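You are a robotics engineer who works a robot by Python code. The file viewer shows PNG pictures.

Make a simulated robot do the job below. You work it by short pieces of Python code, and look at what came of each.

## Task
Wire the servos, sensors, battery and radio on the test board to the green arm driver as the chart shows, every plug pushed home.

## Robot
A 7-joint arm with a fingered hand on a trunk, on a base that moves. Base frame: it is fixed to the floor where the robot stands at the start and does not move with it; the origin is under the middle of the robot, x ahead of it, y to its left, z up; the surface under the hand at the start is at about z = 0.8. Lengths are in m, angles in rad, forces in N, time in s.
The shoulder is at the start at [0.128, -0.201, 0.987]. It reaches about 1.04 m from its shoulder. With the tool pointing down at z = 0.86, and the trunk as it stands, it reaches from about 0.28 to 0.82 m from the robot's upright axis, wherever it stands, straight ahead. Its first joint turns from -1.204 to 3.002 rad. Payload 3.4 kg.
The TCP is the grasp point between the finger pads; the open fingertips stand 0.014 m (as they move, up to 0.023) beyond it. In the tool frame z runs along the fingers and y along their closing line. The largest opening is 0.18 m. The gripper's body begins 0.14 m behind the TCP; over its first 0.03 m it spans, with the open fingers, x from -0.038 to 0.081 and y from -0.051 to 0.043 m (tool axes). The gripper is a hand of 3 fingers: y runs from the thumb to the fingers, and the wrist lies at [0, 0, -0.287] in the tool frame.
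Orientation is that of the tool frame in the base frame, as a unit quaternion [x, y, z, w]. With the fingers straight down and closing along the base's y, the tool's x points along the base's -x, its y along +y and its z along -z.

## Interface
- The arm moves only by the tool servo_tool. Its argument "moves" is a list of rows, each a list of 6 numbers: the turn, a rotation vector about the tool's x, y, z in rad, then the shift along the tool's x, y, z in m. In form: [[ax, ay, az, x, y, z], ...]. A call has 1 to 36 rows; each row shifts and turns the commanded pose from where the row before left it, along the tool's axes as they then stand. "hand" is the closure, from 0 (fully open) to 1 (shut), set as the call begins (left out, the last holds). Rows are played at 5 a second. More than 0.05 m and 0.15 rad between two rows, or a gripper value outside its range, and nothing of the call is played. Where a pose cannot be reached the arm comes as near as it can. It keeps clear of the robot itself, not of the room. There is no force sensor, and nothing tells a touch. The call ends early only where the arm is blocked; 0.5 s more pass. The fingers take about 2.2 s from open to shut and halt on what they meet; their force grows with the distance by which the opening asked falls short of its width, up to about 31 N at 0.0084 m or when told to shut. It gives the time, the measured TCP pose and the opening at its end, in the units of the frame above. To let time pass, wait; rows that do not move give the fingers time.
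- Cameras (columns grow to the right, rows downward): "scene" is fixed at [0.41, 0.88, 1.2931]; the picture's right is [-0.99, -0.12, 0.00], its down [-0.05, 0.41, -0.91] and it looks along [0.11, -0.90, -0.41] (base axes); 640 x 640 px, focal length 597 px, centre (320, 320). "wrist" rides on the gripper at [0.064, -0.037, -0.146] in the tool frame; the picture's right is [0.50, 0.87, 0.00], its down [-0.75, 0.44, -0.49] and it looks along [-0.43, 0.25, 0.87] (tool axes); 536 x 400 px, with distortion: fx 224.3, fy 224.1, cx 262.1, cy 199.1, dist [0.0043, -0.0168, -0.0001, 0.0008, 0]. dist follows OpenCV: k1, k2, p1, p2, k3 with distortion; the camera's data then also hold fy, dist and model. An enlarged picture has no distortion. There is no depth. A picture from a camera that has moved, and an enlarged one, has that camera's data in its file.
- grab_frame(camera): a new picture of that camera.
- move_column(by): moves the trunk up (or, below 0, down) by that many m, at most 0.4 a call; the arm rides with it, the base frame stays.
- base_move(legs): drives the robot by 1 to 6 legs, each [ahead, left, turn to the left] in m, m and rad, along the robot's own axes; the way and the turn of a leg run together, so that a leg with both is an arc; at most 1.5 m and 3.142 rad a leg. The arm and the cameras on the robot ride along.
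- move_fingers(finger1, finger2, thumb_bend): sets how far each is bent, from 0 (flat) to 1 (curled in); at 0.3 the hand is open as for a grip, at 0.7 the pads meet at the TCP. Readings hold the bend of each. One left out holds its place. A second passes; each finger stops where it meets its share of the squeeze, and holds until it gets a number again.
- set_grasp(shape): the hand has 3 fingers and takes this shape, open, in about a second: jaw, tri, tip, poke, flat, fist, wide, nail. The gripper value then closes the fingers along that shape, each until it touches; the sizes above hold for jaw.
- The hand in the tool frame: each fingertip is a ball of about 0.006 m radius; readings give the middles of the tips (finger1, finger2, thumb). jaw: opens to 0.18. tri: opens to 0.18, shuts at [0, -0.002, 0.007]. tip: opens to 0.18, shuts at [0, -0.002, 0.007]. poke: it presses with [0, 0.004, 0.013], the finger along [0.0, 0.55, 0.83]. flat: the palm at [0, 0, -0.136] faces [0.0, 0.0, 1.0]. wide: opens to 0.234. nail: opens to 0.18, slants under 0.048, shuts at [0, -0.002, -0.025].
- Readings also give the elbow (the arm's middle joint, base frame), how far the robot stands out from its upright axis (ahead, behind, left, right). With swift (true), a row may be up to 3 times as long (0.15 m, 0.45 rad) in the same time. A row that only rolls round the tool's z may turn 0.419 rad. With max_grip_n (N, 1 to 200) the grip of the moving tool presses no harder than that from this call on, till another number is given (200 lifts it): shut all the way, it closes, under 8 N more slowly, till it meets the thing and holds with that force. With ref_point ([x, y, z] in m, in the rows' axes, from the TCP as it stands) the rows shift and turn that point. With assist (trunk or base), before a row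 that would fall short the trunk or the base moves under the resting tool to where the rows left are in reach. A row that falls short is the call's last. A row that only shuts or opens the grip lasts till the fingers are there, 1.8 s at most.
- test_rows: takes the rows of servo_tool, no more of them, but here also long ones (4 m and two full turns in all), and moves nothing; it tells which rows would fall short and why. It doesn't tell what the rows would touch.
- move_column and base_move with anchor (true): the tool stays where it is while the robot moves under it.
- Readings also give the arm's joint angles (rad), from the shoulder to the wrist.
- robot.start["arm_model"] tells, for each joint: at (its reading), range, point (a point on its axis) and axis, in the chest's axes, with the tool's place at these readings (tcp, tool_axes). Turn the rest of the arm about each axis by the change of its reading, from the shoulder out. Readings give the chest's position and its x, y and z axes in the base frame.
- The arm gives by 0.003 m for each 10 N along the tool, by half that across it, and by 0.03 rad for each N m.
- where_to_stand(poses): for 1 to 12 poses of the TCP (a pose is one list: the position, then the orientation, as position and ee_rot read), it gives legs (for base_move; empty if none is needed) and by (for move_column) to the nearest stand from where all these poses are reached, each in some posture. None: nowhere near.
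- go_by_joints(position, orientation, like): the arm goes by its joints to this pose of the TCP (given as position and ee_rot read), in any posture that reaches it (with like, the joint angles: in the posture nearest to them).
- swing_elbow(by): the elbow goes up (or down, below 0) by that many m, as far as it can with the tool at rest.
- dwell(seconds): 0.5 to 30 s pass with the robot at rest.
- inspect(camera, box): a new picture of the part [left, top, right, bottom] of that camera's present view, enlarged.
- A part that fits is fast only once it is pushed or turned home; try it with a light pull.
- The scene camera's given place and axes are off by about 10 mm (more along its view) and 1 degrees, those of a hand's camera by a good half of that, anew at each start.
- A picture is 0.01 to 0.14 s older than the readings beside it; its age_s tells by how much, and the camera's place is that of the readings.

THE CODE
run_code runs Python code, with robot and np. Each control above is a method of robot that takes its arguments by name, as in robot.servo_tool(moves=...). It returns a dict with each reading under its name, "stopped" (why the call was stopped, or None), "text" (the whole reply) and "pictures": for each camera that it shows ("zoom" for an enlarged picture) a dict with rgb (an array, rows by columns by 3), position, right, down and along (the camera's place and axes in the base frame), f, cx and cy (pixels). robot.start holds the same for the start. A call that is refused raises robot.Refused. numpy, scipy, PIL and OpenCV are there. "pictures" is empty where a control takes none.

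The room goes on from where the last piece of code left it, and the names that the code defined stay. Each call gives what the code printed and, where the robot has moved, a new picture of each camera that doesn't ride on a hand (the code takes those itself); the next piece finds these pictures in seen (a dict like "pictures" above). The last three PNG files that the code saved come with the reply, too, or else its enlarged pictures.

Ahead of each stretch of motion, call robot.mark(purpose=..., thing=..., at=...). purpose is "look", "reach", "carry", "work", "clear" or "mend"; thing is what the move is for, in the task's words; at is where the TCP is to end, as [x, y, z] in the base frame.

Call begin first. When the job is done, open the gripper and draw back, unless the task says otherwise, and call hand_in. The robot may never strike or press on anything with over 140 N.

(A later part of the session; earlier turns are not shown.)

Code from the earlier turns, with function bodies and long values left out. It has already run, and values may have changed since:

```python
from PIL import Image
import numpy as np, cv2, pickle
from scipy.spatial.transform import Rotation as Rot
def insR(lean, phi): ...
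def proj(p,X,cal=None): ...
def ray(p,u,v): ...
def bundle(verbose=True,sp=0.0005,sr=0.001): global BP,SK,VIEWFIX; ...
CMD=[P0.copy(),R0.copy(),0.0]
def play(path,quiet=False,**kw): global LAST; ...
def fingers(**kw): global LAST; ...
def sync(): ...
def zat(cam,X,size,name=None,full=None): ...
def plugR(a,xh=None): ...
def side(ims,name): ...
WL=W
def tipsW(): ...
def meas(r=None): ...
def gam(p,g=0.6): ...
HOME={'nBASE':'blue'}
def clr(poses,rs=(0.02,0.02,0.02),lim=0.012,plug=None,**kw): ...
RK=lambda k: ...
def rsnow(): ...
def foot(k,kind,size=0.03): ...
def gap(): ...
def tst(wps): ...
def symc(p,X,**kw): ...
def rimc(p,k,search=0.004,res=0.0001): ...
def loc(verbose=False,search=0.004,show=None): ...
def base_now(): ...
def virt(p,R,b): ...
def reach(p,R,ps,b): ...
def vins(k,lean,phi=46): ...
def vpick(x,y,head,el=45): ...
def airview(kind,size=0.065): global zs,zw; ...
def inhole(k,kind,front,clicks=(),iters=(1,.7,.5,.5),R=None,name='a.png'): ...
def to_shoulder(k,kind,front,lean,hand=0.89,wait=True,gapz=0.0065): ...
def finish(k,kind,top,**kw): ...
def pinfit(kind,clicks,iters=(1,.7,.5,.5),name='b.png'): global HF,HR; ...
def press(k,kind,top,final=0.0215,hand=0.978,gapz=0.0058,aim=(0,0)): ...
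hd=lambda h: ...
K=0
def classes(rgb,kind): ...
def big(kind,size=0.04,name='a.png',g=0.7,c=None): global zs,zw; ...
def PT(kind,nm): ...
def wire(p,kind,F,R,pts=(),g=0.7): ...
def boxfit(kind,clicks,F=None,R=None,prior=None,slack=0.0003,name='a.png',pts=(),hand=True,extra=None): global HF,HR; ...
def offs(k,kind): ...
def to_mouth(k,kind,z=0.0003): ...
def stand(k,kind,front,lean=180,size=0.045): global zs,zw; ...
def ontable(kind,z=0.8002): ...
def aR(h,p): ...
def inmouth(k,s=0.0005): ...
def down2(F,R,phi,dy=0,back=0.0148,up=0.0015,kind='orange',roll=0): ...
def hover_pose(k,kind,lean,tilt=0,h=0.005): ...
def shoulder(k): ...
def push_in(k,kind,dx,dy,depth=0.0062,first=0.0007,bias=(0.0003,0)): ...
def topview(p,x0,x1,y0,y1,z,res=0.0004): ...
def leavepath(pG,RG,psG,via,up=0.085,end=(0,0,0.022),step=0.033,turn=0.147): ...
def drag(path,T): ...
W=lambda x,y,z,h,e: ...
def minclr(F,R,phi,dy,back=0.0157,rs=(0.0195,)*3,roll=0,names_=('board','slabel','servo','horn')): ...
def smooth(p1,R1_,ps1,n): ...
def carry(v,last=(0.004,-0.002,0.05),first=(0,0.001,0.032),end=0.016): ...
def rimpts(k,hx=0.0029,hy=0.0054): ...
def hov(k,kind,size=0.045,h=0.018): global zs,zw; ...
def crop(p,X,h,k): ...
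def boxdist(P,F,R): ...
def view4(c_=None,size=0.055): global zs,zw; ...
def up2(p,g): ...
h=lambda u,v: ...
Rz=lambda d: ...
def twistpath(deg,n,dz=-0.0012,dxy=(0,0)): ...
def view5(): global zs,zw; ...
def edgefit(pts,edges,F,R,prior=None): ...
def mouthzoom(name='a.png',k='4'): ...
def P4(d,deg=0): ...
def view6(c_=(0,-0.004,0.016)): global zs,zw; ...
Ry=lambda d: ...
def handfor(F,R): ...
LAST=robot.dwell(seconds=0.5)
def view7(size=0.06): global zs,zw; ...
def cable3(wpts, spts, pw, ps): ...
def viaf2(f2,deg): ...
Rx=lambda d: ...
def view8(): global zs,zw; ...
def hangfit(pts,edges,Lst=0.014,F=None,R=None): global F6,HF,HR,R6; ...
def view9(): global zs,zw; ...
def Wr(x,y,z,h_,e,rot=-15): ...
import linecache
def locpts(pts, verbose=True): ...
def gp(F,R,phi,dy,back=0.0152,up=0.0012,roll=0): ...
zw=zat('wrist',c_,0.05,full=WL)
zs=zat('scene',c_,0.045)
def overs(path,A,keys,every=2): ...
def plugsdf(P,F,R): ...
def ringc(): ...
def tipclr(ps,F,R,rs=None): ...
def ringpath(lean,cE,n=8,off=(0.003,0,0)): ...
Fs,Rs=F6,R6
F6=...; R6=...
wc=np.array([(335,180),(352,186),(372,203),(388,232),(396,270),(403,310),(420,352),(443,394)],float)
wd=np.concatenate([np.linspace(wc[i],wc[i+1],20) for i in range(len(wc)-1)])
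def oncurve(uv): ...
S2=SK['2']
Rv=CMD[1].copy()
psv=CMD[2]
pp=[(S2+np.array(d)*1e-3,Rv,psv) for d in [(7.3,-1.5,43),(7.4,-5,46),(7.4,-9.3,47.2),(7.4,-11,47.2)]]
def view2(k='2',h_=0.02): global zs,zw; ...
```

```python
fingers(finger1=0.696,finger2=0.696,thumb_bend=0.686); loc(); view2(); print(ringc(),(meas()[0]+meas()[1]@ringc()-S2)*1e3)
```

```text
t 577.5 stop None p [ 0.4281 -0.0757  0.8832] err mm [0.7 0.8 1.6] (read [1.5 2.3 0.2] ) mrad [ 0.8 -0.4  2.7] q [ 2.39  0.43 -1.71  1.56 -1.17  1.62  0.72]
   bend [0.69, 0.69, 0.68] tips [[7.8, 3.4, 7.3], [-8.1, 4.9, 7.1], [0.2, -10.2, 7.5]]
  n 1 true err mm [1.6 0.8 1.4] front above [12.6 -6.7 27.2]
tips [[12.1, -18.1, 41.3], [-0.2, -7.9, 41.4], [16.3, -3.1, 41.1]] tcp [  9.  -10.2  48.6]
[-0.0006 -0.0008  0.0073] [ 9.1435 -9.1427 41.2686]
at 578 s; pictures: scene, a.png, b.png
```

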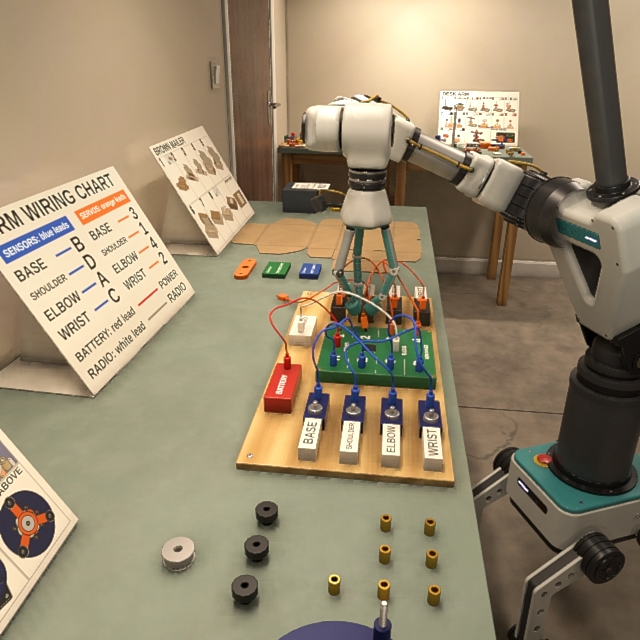

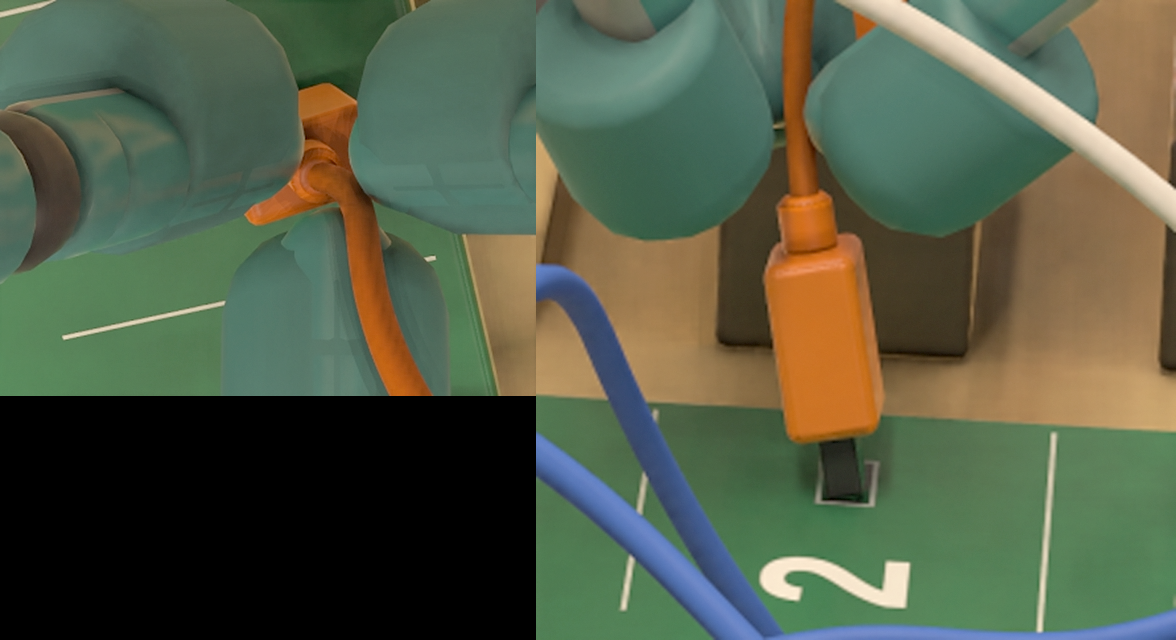

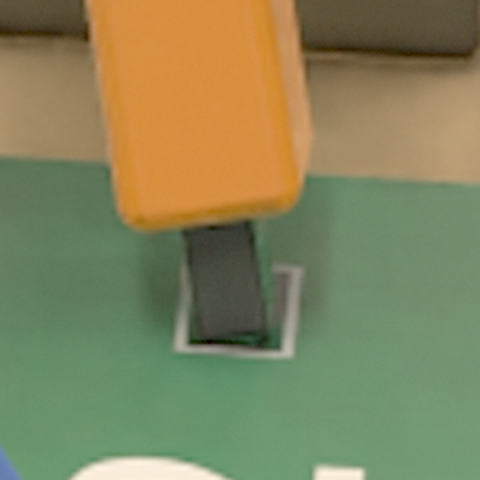

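```python
sync(); c=CMD[0].copy(); e=S2+np.array([-1.0,0.5,46.8])*1e-3
play([(c+(e-c)*t,Rv,psv) for t in (0.12,0.35,0.6,0.82,1.0)]); loc(); view2()
```

```text
t 579.3 stop None p [ 0.4178 -0.0641  0.8819] err mm [-1.2  0.8  0.6] (read [-0.5  0.1  0.6] ) mrad [0.4 0.3 1.5] q [ 2.39  0.4  -1.71  1.56 -1.17  1.62  0.75]
   bend [0.69, 0.69, 0.68] tips [[7.8, 3.4, 7.3], [-8.1, 4.9, 7.1], [0.2, -10.2, 7.5]]
  n 1 true err mm [-0.7 -0.3  0.4] front above [ 1.8  3.6 25.9]
tips [[1.4, -7.7, 40.0], [-10.9, 2.5, 40.1], [5.6, 7.3, 39.7]] tcp [-1.7  0.2 47.2]
at 579 s; pictures: scene, a.png, b.png
```

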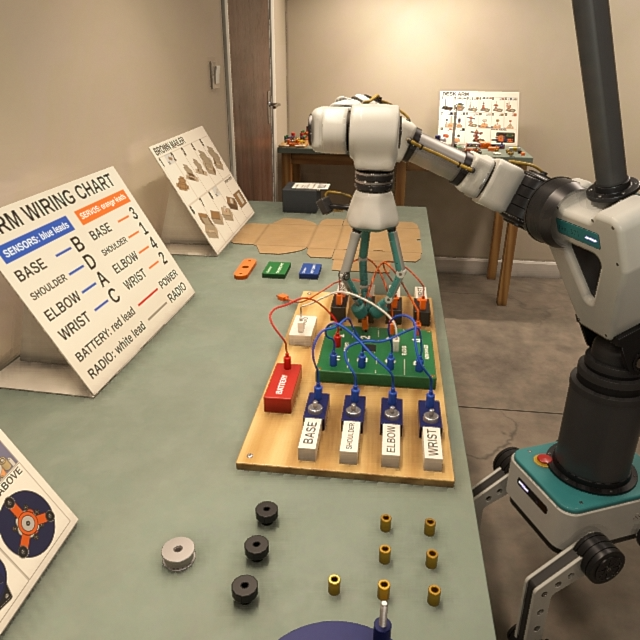

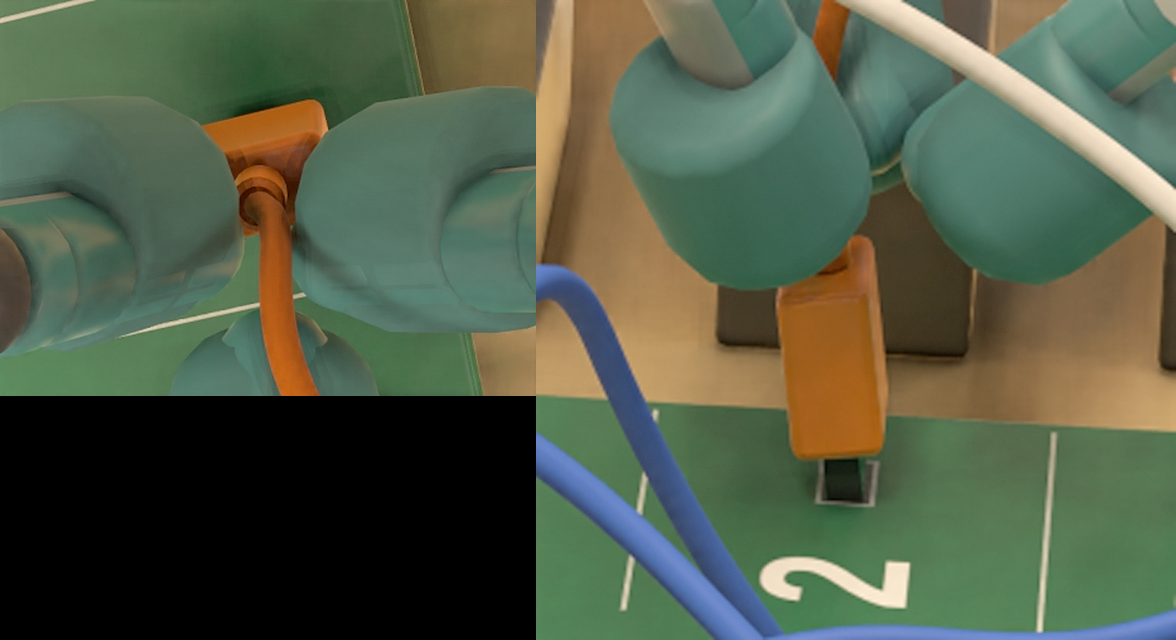

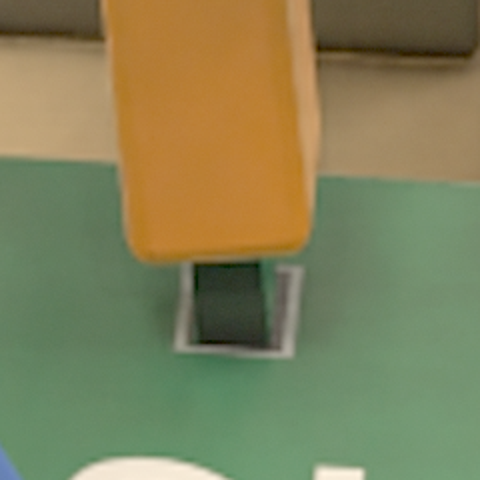

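```python
F6,R6=boxfit('orange',[('w','ft1',(318,99)),('w','rt1',(327,133)),('w','B',(261,200)),('s','ft2',(257,458)),('s','fb2',(345,455)),('s','rt2',(243,294)),('s','rb2',(336,290)),('s','rb1',(334,238))],F=S2+[0.001,0,0.0057],R=stand('2','orange',0.006,0)[1] if 0 else R6,prior=inmouth('2',0.0007),hand=False,name='c.png')
sh=shoulder('2'); print('boot top',(F6-0.026*R6[:,2]-S2)*1e3,'ring',(meas()[0]+meas()[1]@ringc()-S2)*1e3,tipclr(meas(),F6,R6))
```

```text
res mm [0.1 0.4 0.5 0.7 0.6 0.5 1.2 0.3] off [-0.4 -0.   0.1] F [ 0.4212 -0.0652  0.8405] head 167.4 pitch 82.7 x [0.027 0.999 0.024]
front [1.2104 0.2861 6.0528] shoulder [ 3.6754 -0.265  25.8927] tips [[1.4, -7.7, 40.0], [-10.9, 2.5, 40.1], [5.6, 7.3, 39.7]] tcp [-1.7295  0.2432 47.2473]
boot top [ 4.4149 -0.4303 31.8447] ring [-1.5819  1.2392 39.9447] [1.0, 8.6, 0.2]
at 579 s; pictures: c.png
```

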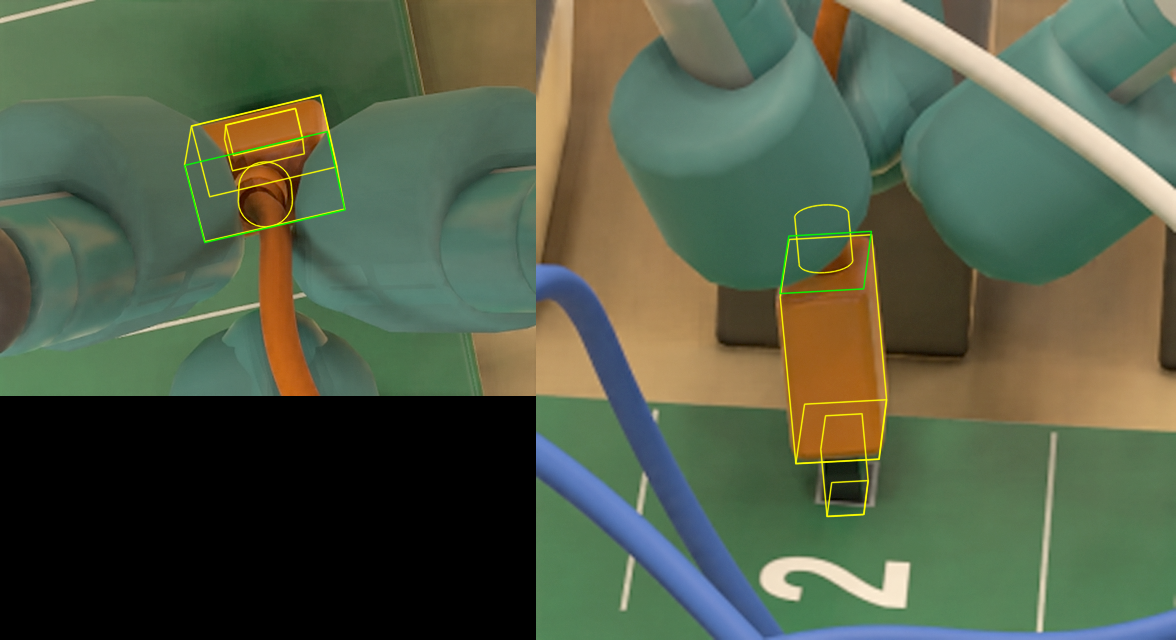

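```python
sync()
play([(S2+np.array(d)*1e-3,Rv,psv) for d in [(1.5,-0.4,47),(4.4,-1.0,46),(4.8,-1.2,44),(4.6,-1.2,42),(4.4,-1.2,40.7)]]); loc(); view2(); print('ring',(meas()[0]+meas()[1]@ringc()-S2)*1e3)
```

```text
t 581.4 stop None p [ 0.4247 -0.0679  0.8741] err mm [ 0.3 -1.3 -1. ] (read [ 0.6 -0.1 -0.7] ) mrad [ 0.2 -1.7 -0.2] q [ 2.38  0.4  -1.71  1.56 -1.18  1.61  0.74]
   bend [0.69, 0.69, 0.68] tips [[7.1, 3.8, 6.8], [-8.1, 4.9, 7.1], [0.2, -10.2, 7.5]]
  n 1 true err mm [-0.2 -0.2 -0.8] front above [ 7.8  2.1 18.6]
tips [[6.6, -9.1, 33.1], [-5.0, 0.9, 32.8], [11.6, 5.7, 32.4]] tcp [ 4.2 -1.4 39.9]
ring [ 4.2945 -0.0509 32.8024]
at 581 s; pictures: scene, a.png, b.png
```

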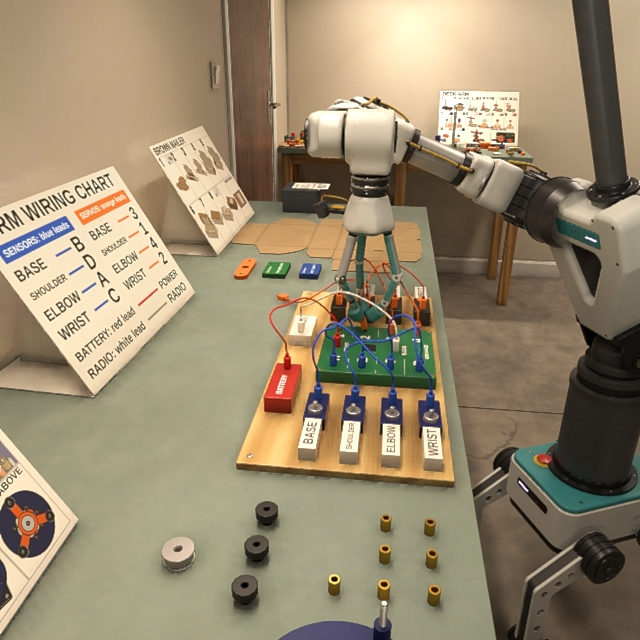

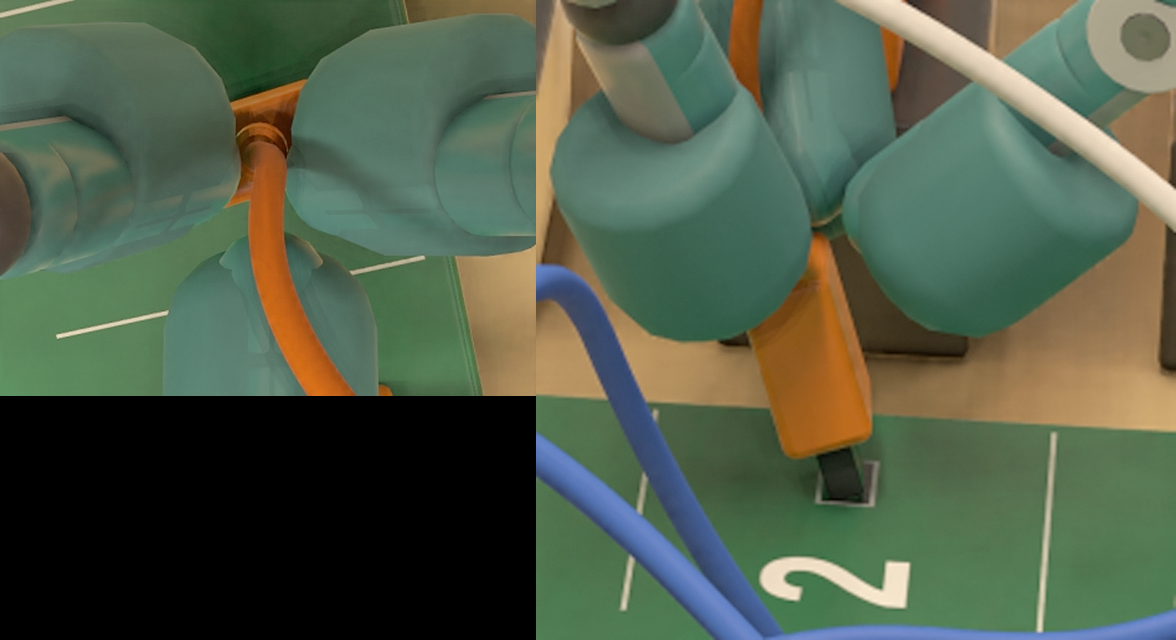

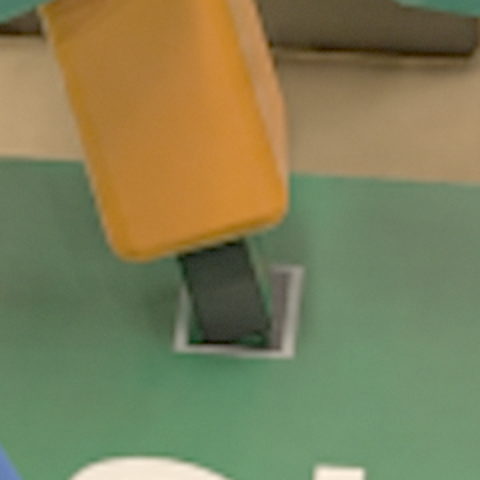

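```python
F6,R6=boxfit('orange',[('w','B',(263,146)),('s','ft2',(249,459)),('s','fb2',(336,440)),('s','rb2',(284,274)),('s','rb1',(290,238)),('s',[0.0042,0.0019,0.0073],(296,501)),('s',[0.0042,-0.0019,0.0073],(328,495))],F=S2+[0.002,0,0.006],R=Rot.from_rotvec([0,0.2,0]).as_matrix()@R6,prior=lambda F,R:np.r_[inmouth('2',0.0007)(F,R),(R[0,0]-0.025)/0.04],hand=False,name='c.png')
sh=shoulder('2'); print('boot top',(F6-0.026*R6[:,2]-S2)*1e3,'ring',(meas()[0]+meas()[1]@ringc()-S2)*1e3,tipclr(meas(),F6,R6)); print('tongue corners',np.round((F6+np.array([[sx*0.0045,sy*0.002,0.008] for sx in(-1,1) for sy in(-1,1)])@R6.T-SK['2'])*1e3,1).tolist())
```

```text
res mm [0.4 0.7 0.7 0.4 1.  0.5 0.3] off [-0.4 -0.1  0.1] F [ 0.4223 -0.0656  0.8407] head 165.0 pitch 71.5 x [0.013 0.997 0.082]
front [ 2.3182 -0.1513  6.3229] shoulder [ 8.4585 -1.7926 25.2861] tips [[6.6, -9.1, 33.1], [-5.0, 0.9, 32.8], [11.6, 5.7, 32.4]] tcp [ 4.2257 -1.3588 39.9355]
boot top [10.3006 -2.2851 30.975 ] ring [ 4.2945 -0.0509 32.8024] [-0.9, 4.7, -0.6]
tongue corners [[-2.1, -4.0, -1.0], [1.7, -4.0, -2.2], [-2.0, 5.0, -0.3], [1.8, 5.0, -1.5]]
at 581 s; pictures: c.png
```

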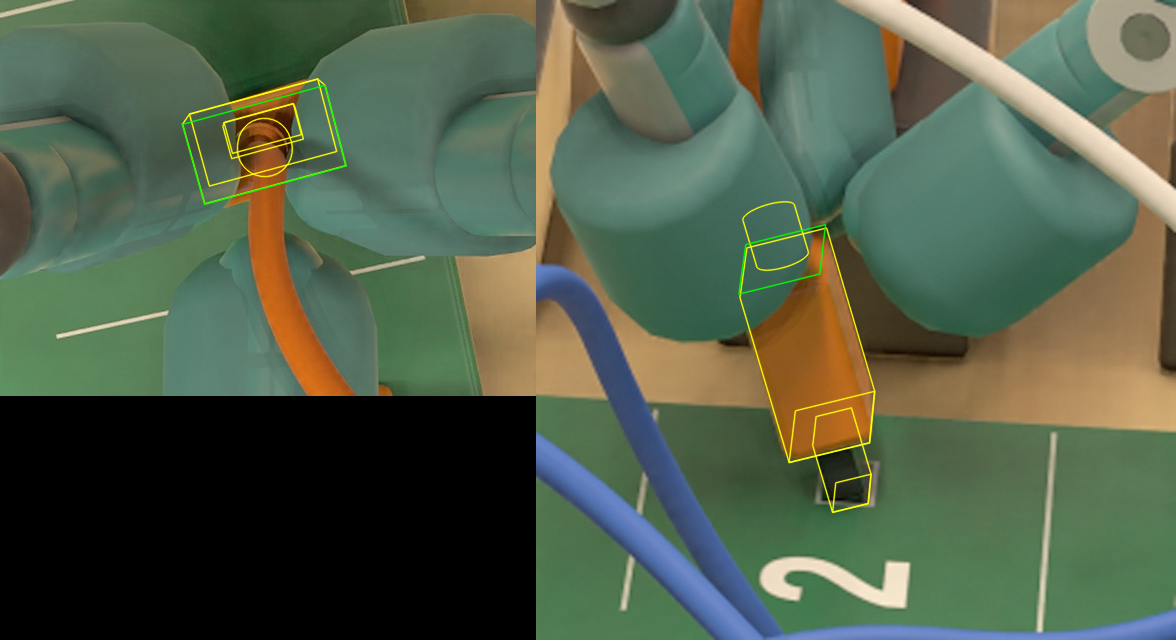

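```python
robot.mark(purpose='mend',thing='leaning orange plug in socket 2',at=(S2+[0.011,-0.004,0.047]).tolist())
sync(); c=(CMD[0]-S2)*1e3
play([(S2+np.array(d)*1e-3,Rv,psv) for d in [c+[0.3,0,1.5],(7,-2.5,44),(9.5,-3.8,46),(10.5,-4.5,46.3)]],hand=0.9); loc(); view2(); print('ring',(meas()[0]+meas()[1]@ringc()-S2)*1e3)
```

```text
t 582.8 stop None p [ 0.4315 -0.0687  0.8817] err mm [1.  1.3 1. ] (read [ 1.1 -0.2  0.2] ) mrad [ 0.6 -0.7  0.7] q [ 2.38  0.41 -1.71  1.54 -1.18  1.63  0.72]
   bend [0.66, 0.66, 0.66] tips [[14.2, 7.1, 6.4], [-13.0, 8.1, 7.2], [-0.1, -16.0, 7.2]]
  n 1 true err mm [0.8 0.8 1. ] front above [14.8 -0.3 25.9]
tips [[16.3, -18.8, 40.9], [-3.6, -0.3, 40.1], [22.5, 7.6, 40.1]] tcp [11.3 -3.7 47.3]
ring [11.7084 -3.7584 40.3385]
at 583 s; pictures: scene, a.png, b.png
```

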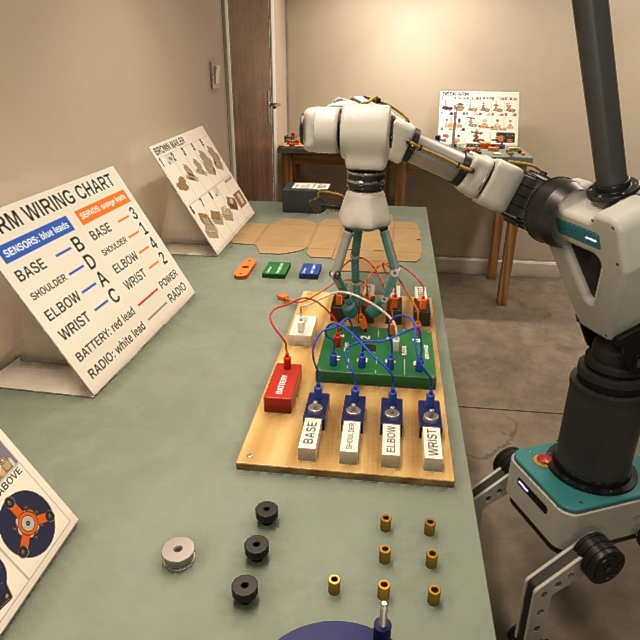

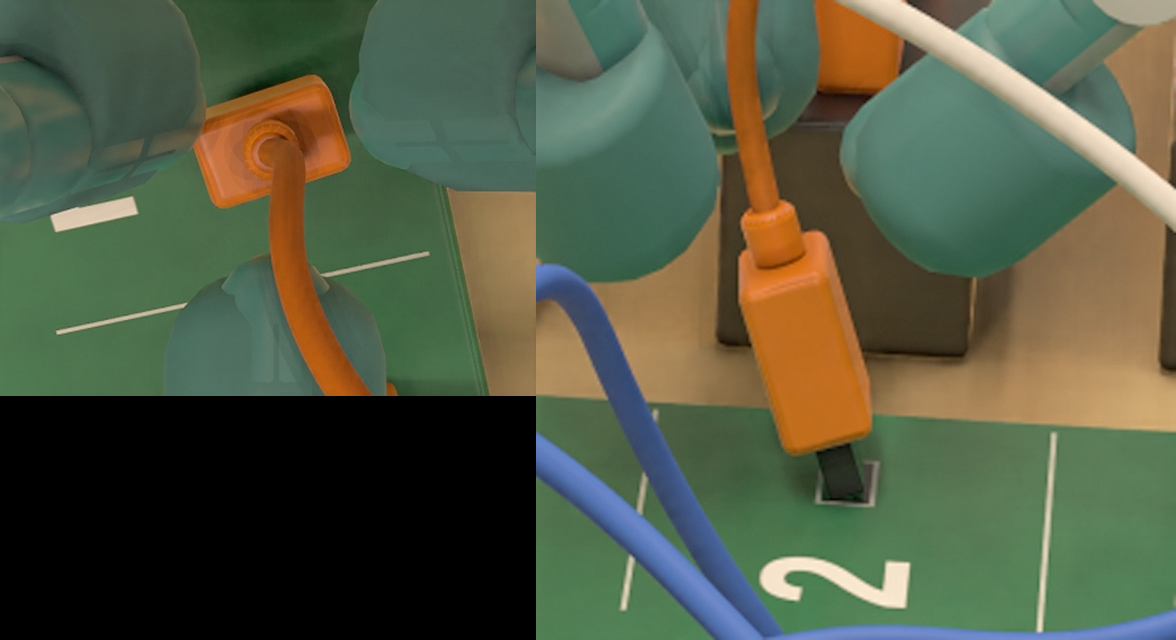

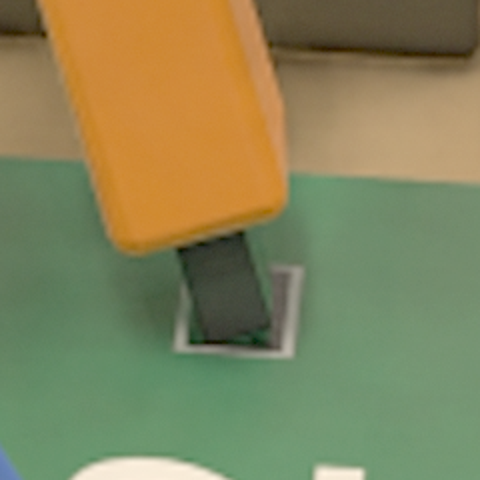

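```python
fingers(finger1=0.70,finger2=0.70,thumb_bend=0.698); loc(); view2(); print('ring',(meas()[0]+meas()[1]@ringc()-S2)*1e3)
T=np.array(LAST['fingertips']); print([round(np.linalg.norm(T[i]-T[j])*1e3,1) for i,j in ((0,1),(0,2),(1,2))])
```

```text
t 583.6 stop None p [ 0.4315 -0.0686  0.8817] err mm [1.  1.4 1. ] (read [ 1.2 -0.2  0.1] ) mrad [ 0.3 -0.7  0.6] q [ 2.38  0.41 -1.71  1.54 -1.18  1.63  0.72]
   bend [0.7, 0.7, 0.69] tips [[5.5, 4.5, 6.9], [-6.5, 4.2, 7.2], [0.5, -9.0, 7.7]]
  n 1 true err mm [1.1 0.8 0.9] front above [15.1 -0.3 25.8]
tips [[12.3, -10.7, 40.3], [4.0, -2.0, 40.0], [18.3, 2.3, 39.5]] tcp [11.6 -3.7 47.2]
ring [12.0206 -2.7067 39.925 ]
[np.float64(12.0), np.float64(14.4), np.float64(14.9)]
at 584 s; pictures: scene, a.png, b.png
```

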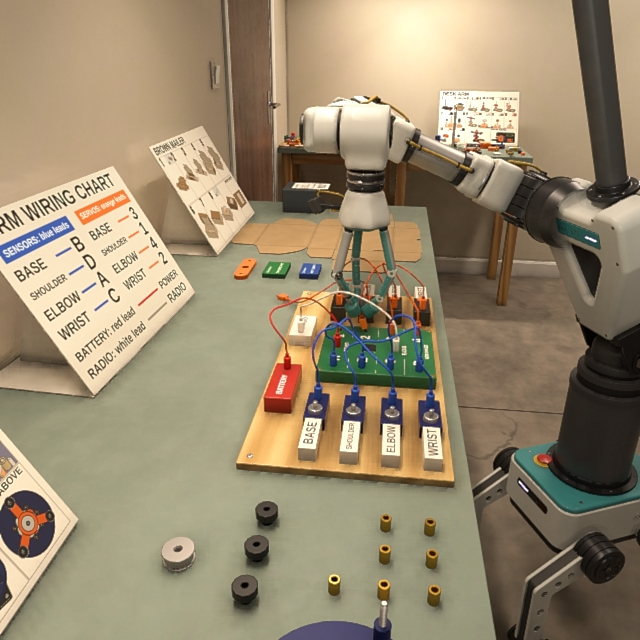

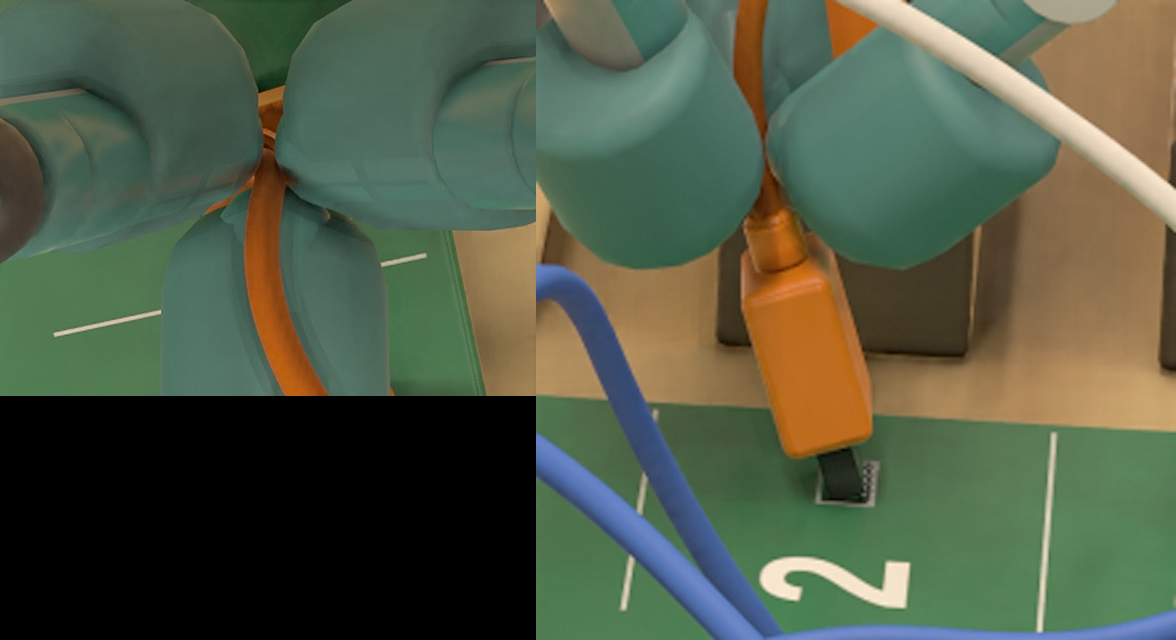

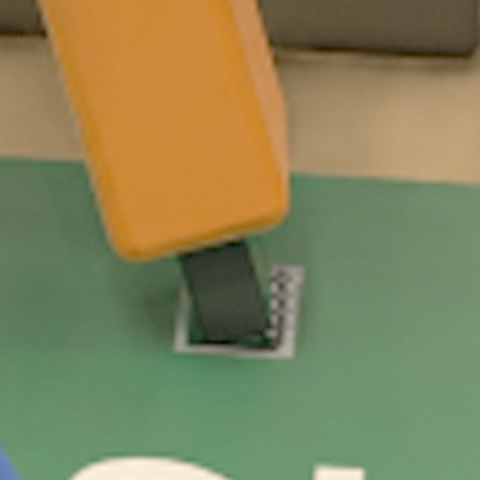

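```python
sync(); c=CMD[0].copy(); e=S2+np.array([-1.0,-0.5,47.3])*1e-3
play([(c+(e-c)*t+[0,0,0.0004*np.sin(np.pi*t)],Rv,psv) for t in (0.1,0.3,0.52,0.74,0.9,1.0)]); loc(); view2(); print('ring',(meas()[0]+meas()[1]@ringc()-S2)*1e3)
```

```text
t 585.1 stop None p [ 0.4188 -0.0675  0.8812] err mm [-0.2 -1.6 -0.6] (read [ 0.5 -0.9  0.2] ) mrad [ 1.4 -2.8  2.2] q [ 2.39  0.4  -1.7   1.56 -1.17  1.62  0.75]
   bend [0.7, 0.7, 0.69] tips [[5.5, 4.5, 6.9], [-6.5, 4.2, 7.2], [0.5, -9.0, 7.7]]
  n 1 true err mm [ 0.3 -0.8 -0.6] front above [ 2.9  2.2 25.3]
tips [[0.1, -8.4, 39.8], [-8.2, 0.3, 39.5], [6.1, 4.7, 39.0]] tcp [-0.7 -1.3 46.7]
ring [-0.1982 -0.3344 39.4251]
at 585 s; pictures: scene, a.png, b.png
```

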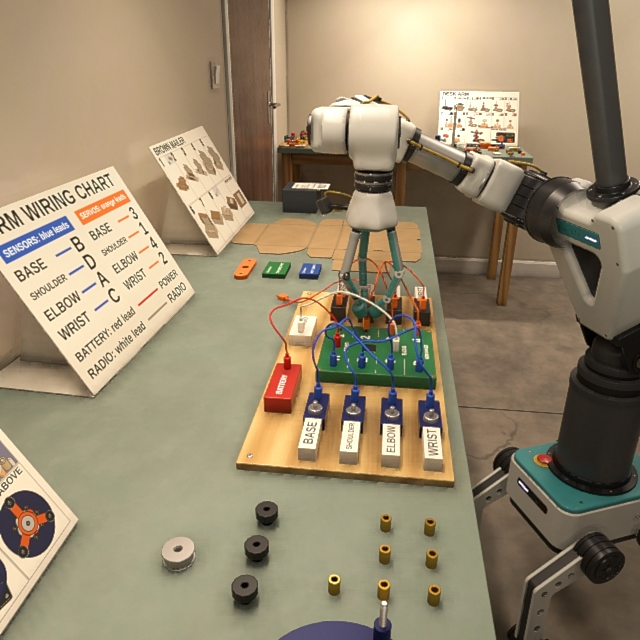

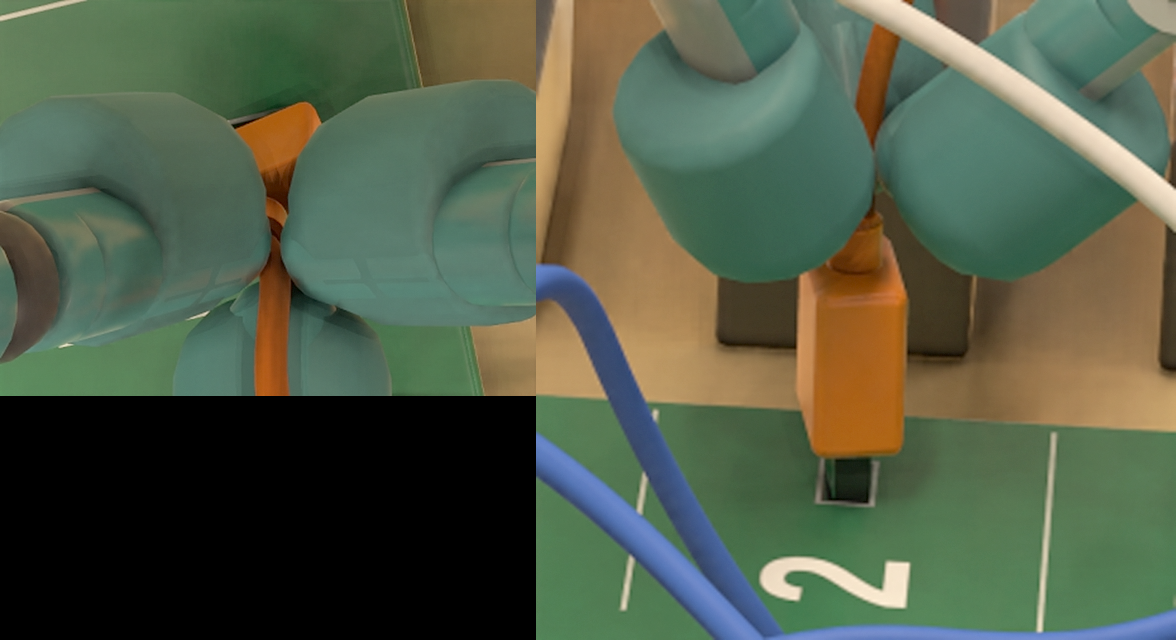

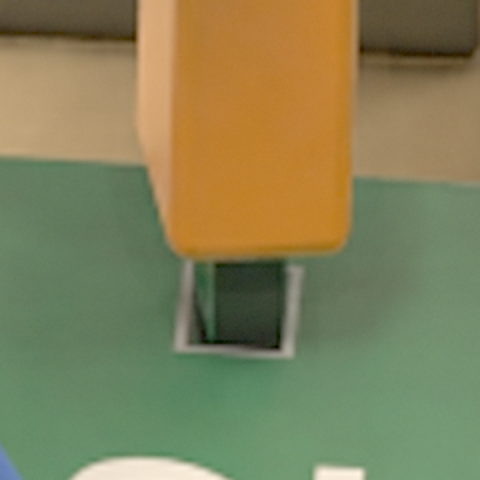

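```python
Rup0=plugR([0,0,-1],[-np.sin(BP[2]),np.cos(BP[2]),0])
F6,R6=boxfit('orange',[('w','ft1',(306,101)),('w','B',(273,221)),('s','ft2',(277,453)),('s','fb2',(365,452)),('s','rt2',(281,307)),('s','rb2',(369,303)),('s','ft1',(262,402)),('s','rb1',(353,240)),('s','B',(322,219))],F=S2+[0,0,0.0062],R=Rup0,prior=inmouth('2',0.0007),hand=False,name='c.png')
sh=shoulder('2'); print('twist',np.degrees(np.arctan2(R6[1,0],R6[0,0])-np.pi/2-BP[2]),'lean',-np.degrees(R6[:2,2])); print('tongue corners',np.round((F6+np.array([[sx*0.0045,sy*0.002,0.008] for sx in(-1,1) for sy in(-1,1)])@R6.T-SK['2'])*1e3,1).tolist())
```

```text
res mm [0.8 1.4 1.  1.2 1.3 0.9 0.6 0.5 0.2] off [-0.2 -0.1  0.1] F [ 0.4203 -0.0653  0.8401] head 105.7 pitch 88.6 x [-0.134  0.991  0.024]
front [0.3256 0.1985 5.6355] shoulder [ 0.4563 -0.267  25.6297] tips [[0.1, -8.4, 39.8], [-8.2, 0.3, 39.5], [6.1, 4.7, 39.0]] tcp [-0.6779 -1.3089 46.689 ]
twist 9.077879465592735 lean [ 0.3744 -1.3336]
tongue corners [[-1.1, -4.3, -2.5], [2.9, -3.8, -2.5], [-2.3, 4.6, -2.2], [1.7, 5.1, -2.3]]
at 585 s; pictures: c.png
```

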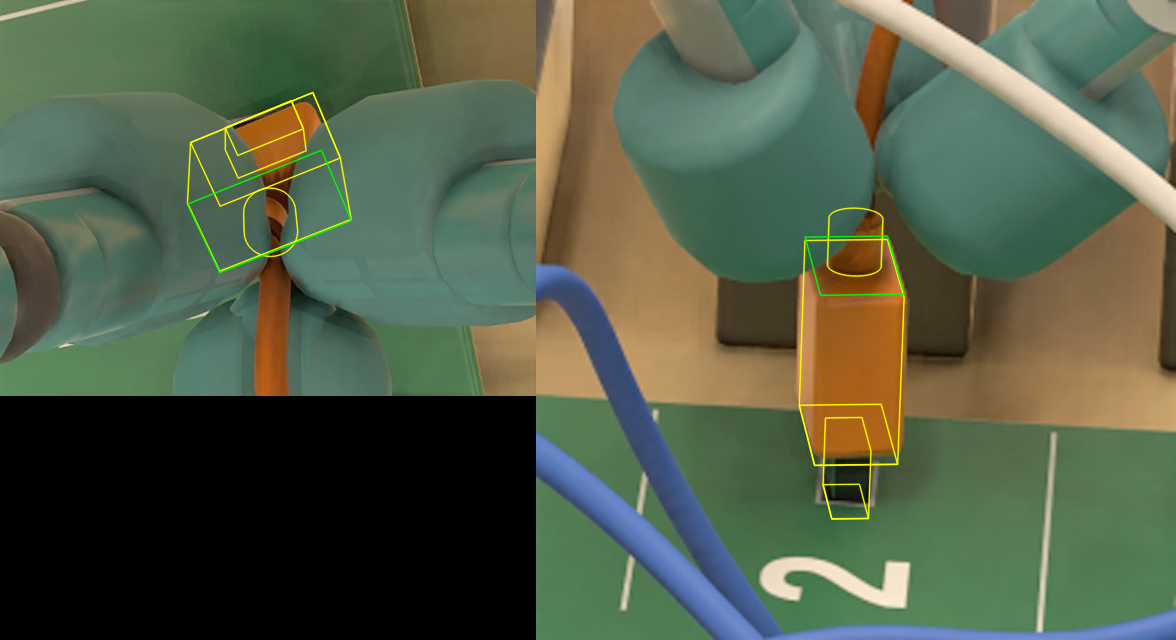

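```python
robot.mark(purpose='work',thing='orange plug in socket 2',at=(S2+[0,0,0.032]).tolist())
sync(); c=(CMD[0]-S2)*1e3
def P2(d,lean,S=S2): return (S+np.array(d)*1e-3,insR(lean,0)@RK(K),np.radians(lean+90))
print(np.degrees(CMD[2]))
play([P2((-0.6,-1.0,44.8),43),P2((-0.5,-0.8,42.5),41),P2((-0.5,-0.7,40),39),P2((-0.5,-0.7,37.5),37),P2((-0.5,-0.7,35),36)]); loc(); view2(); print('ring',(meas()[0]+meas()[1]@ringc()-S2)*1e3)
```

```text
135.06121217625312
t 586.6 stop None p [ 0.4189 -0.0668  0.875 ] err mm [-0.5 -0.6  5.6] (read [-1.3 -0.9  6.1] ) mrad [ 2.2  8.  -5. ] q [ 2.41  0.4  -1.74  1.56 -1.14  1.59  0.9 ]
   bend [0.7, 0.7, 0.7] tips [[5.7, 2.8, 6.7], [-6.3, 3.8, 8.3], [0.2, -8.7, 7.8]]
  n 1 true err mm [-1.4 -0.5  5.8] front above [ 2.   1.7 19.4]
tips [[-0.9, -7.4, 34.1], [-8.7, 1.7, 32.6], [5.2, 3.8, 32.9]] tcp [-1.9 -1.2 40.8]
ring [-1.3376  0.1107 33.191 ]
at 587 s; pictures: scene, a.png, b.png
```

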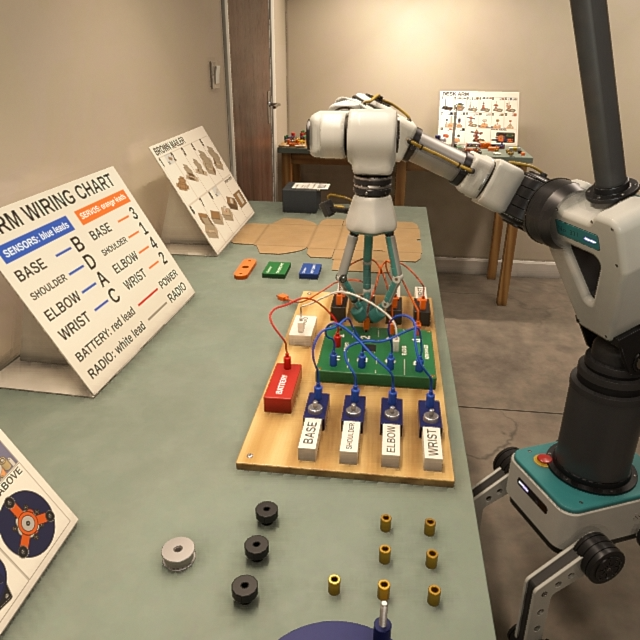

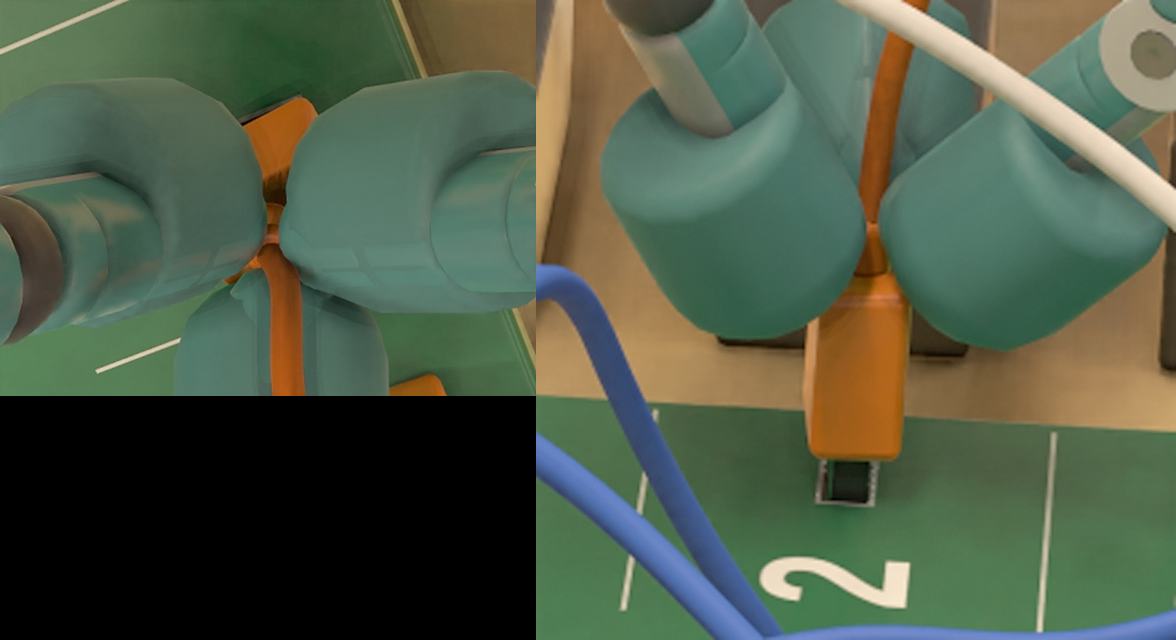

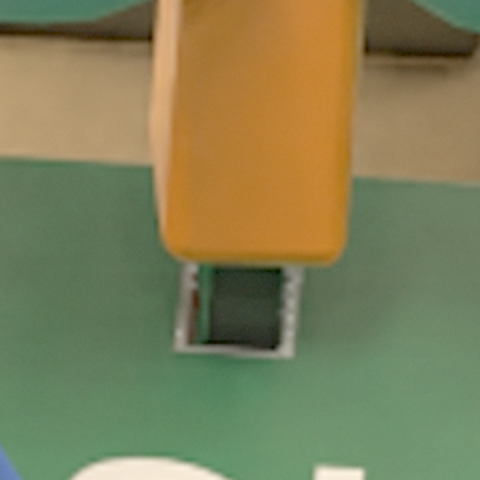

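```python
play([P2((0.3,-0.7,33.5),34),P2((0.8,-0.7,31.8),33),P2((0.9,-0.7,30),33)]); loc(); view2(); print('ring',(meas()[0]+meas()[1]@ringc()-S2)*1e3)
```

```text
t 587.8 stop None p [ 0.4193 -0.0666  0.8685] err mm [-1.5 -0.4  4.1] (read [-0.9 -0.1  3.6] ) mrad [ 2.3  8.9 -6.8] q [ 2.41  0.4  -1.75  1.57 -1.15  1.58  0.95]
   bend [0.7, 0.7, 0.69] tips [[5.1, 3.3, 8.2], [-6.2, 3.6, 6.7], [-0.9, -9.1, 5.7]]
  n 1 true err mm [-1.9 -0.7  4.1] front above [ 3.   1.3 12.7]
tips [[-1.1, -7.4, 25.9], [-7.5, 1.9, 27.4], [6.1, 4.3, 28.3]] tcp [-1.  -1.4 34.1]
ring [-0.1406  0.0376 27.2028]
at 588 s; pictures: scene, a.png, b.png
```

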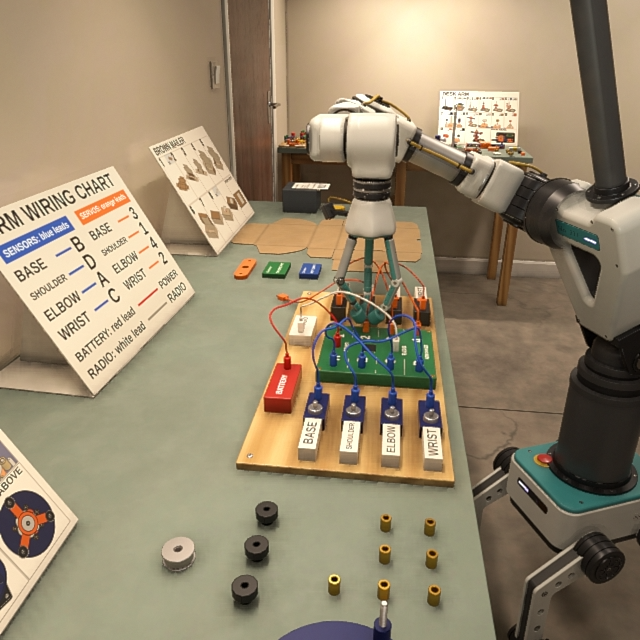

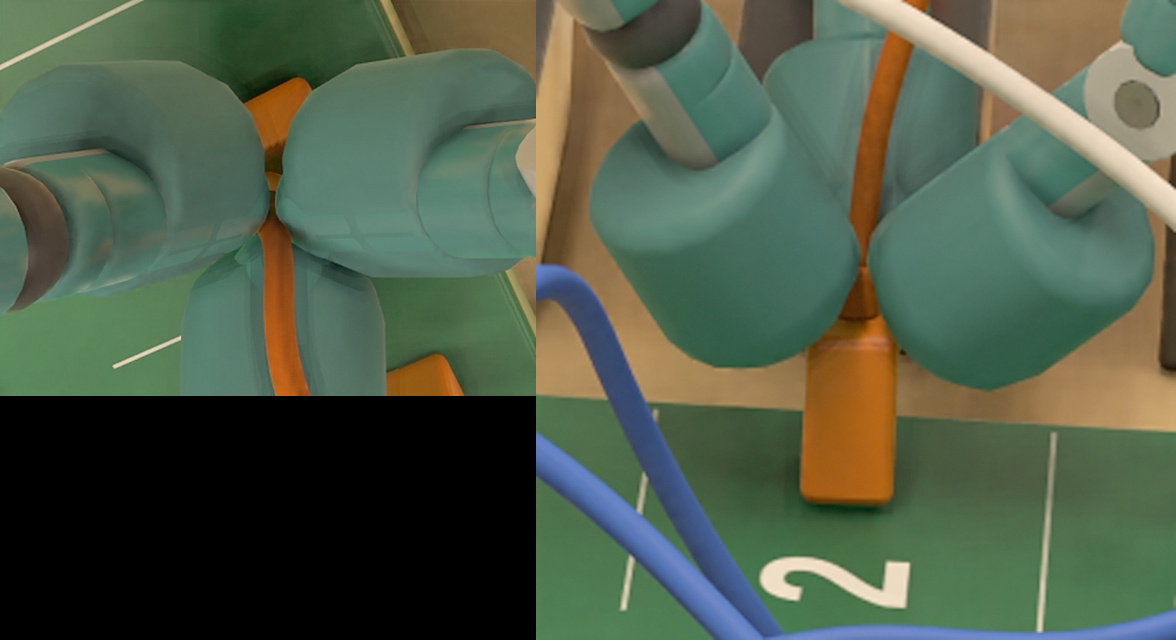

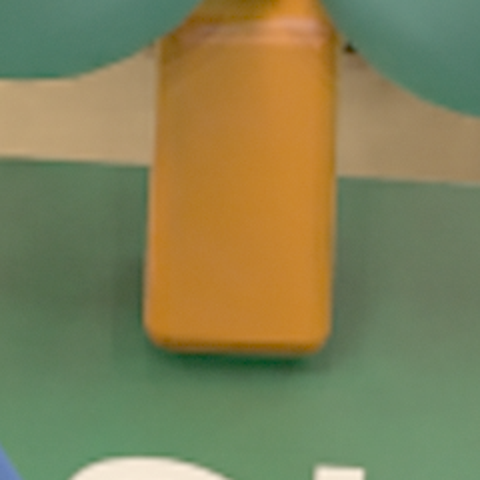

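```python
play([P2((0.9,-0.7,27.5),33),P2((0.9,-0.7,25),33),P2((0.9,-0.7,23.3),33)]); HOME['2']='orange'; loc(); view2(); side([foot(k,'orange') for k in ('2','4','sWR')],'c.png')
```

```text
t 589.1 stop None p [ 0.4195 -0.0684  0.8689] err mm [-1.3 -2.2 11.2] (read [-0.6 -1.5 11.6] ) mrad [ 4.8  5.4 -9.4] q [ 2.4   0.4  -1.75  1.57 -1.15  1.58  0.95]
   bend [0.7, 0.69, 0.7] tips [[3.7, 3.1, 8.2], [-6.5, 3.6, 8.5], [-0.8, -8.8, 10.1]]
  n 1 true err mm [-1.5 -2.  11.3] front above [ 3.5  0.  13.2]
tips [[-1.3, -7.4, 26.4], [-7.2, 0.9, 26.1], [6.3, 2.7, 24.5]] tcp [-0.6 -2.7 34.6]
at 589 s; pictures: scene, a.png, b.png, c.png
```

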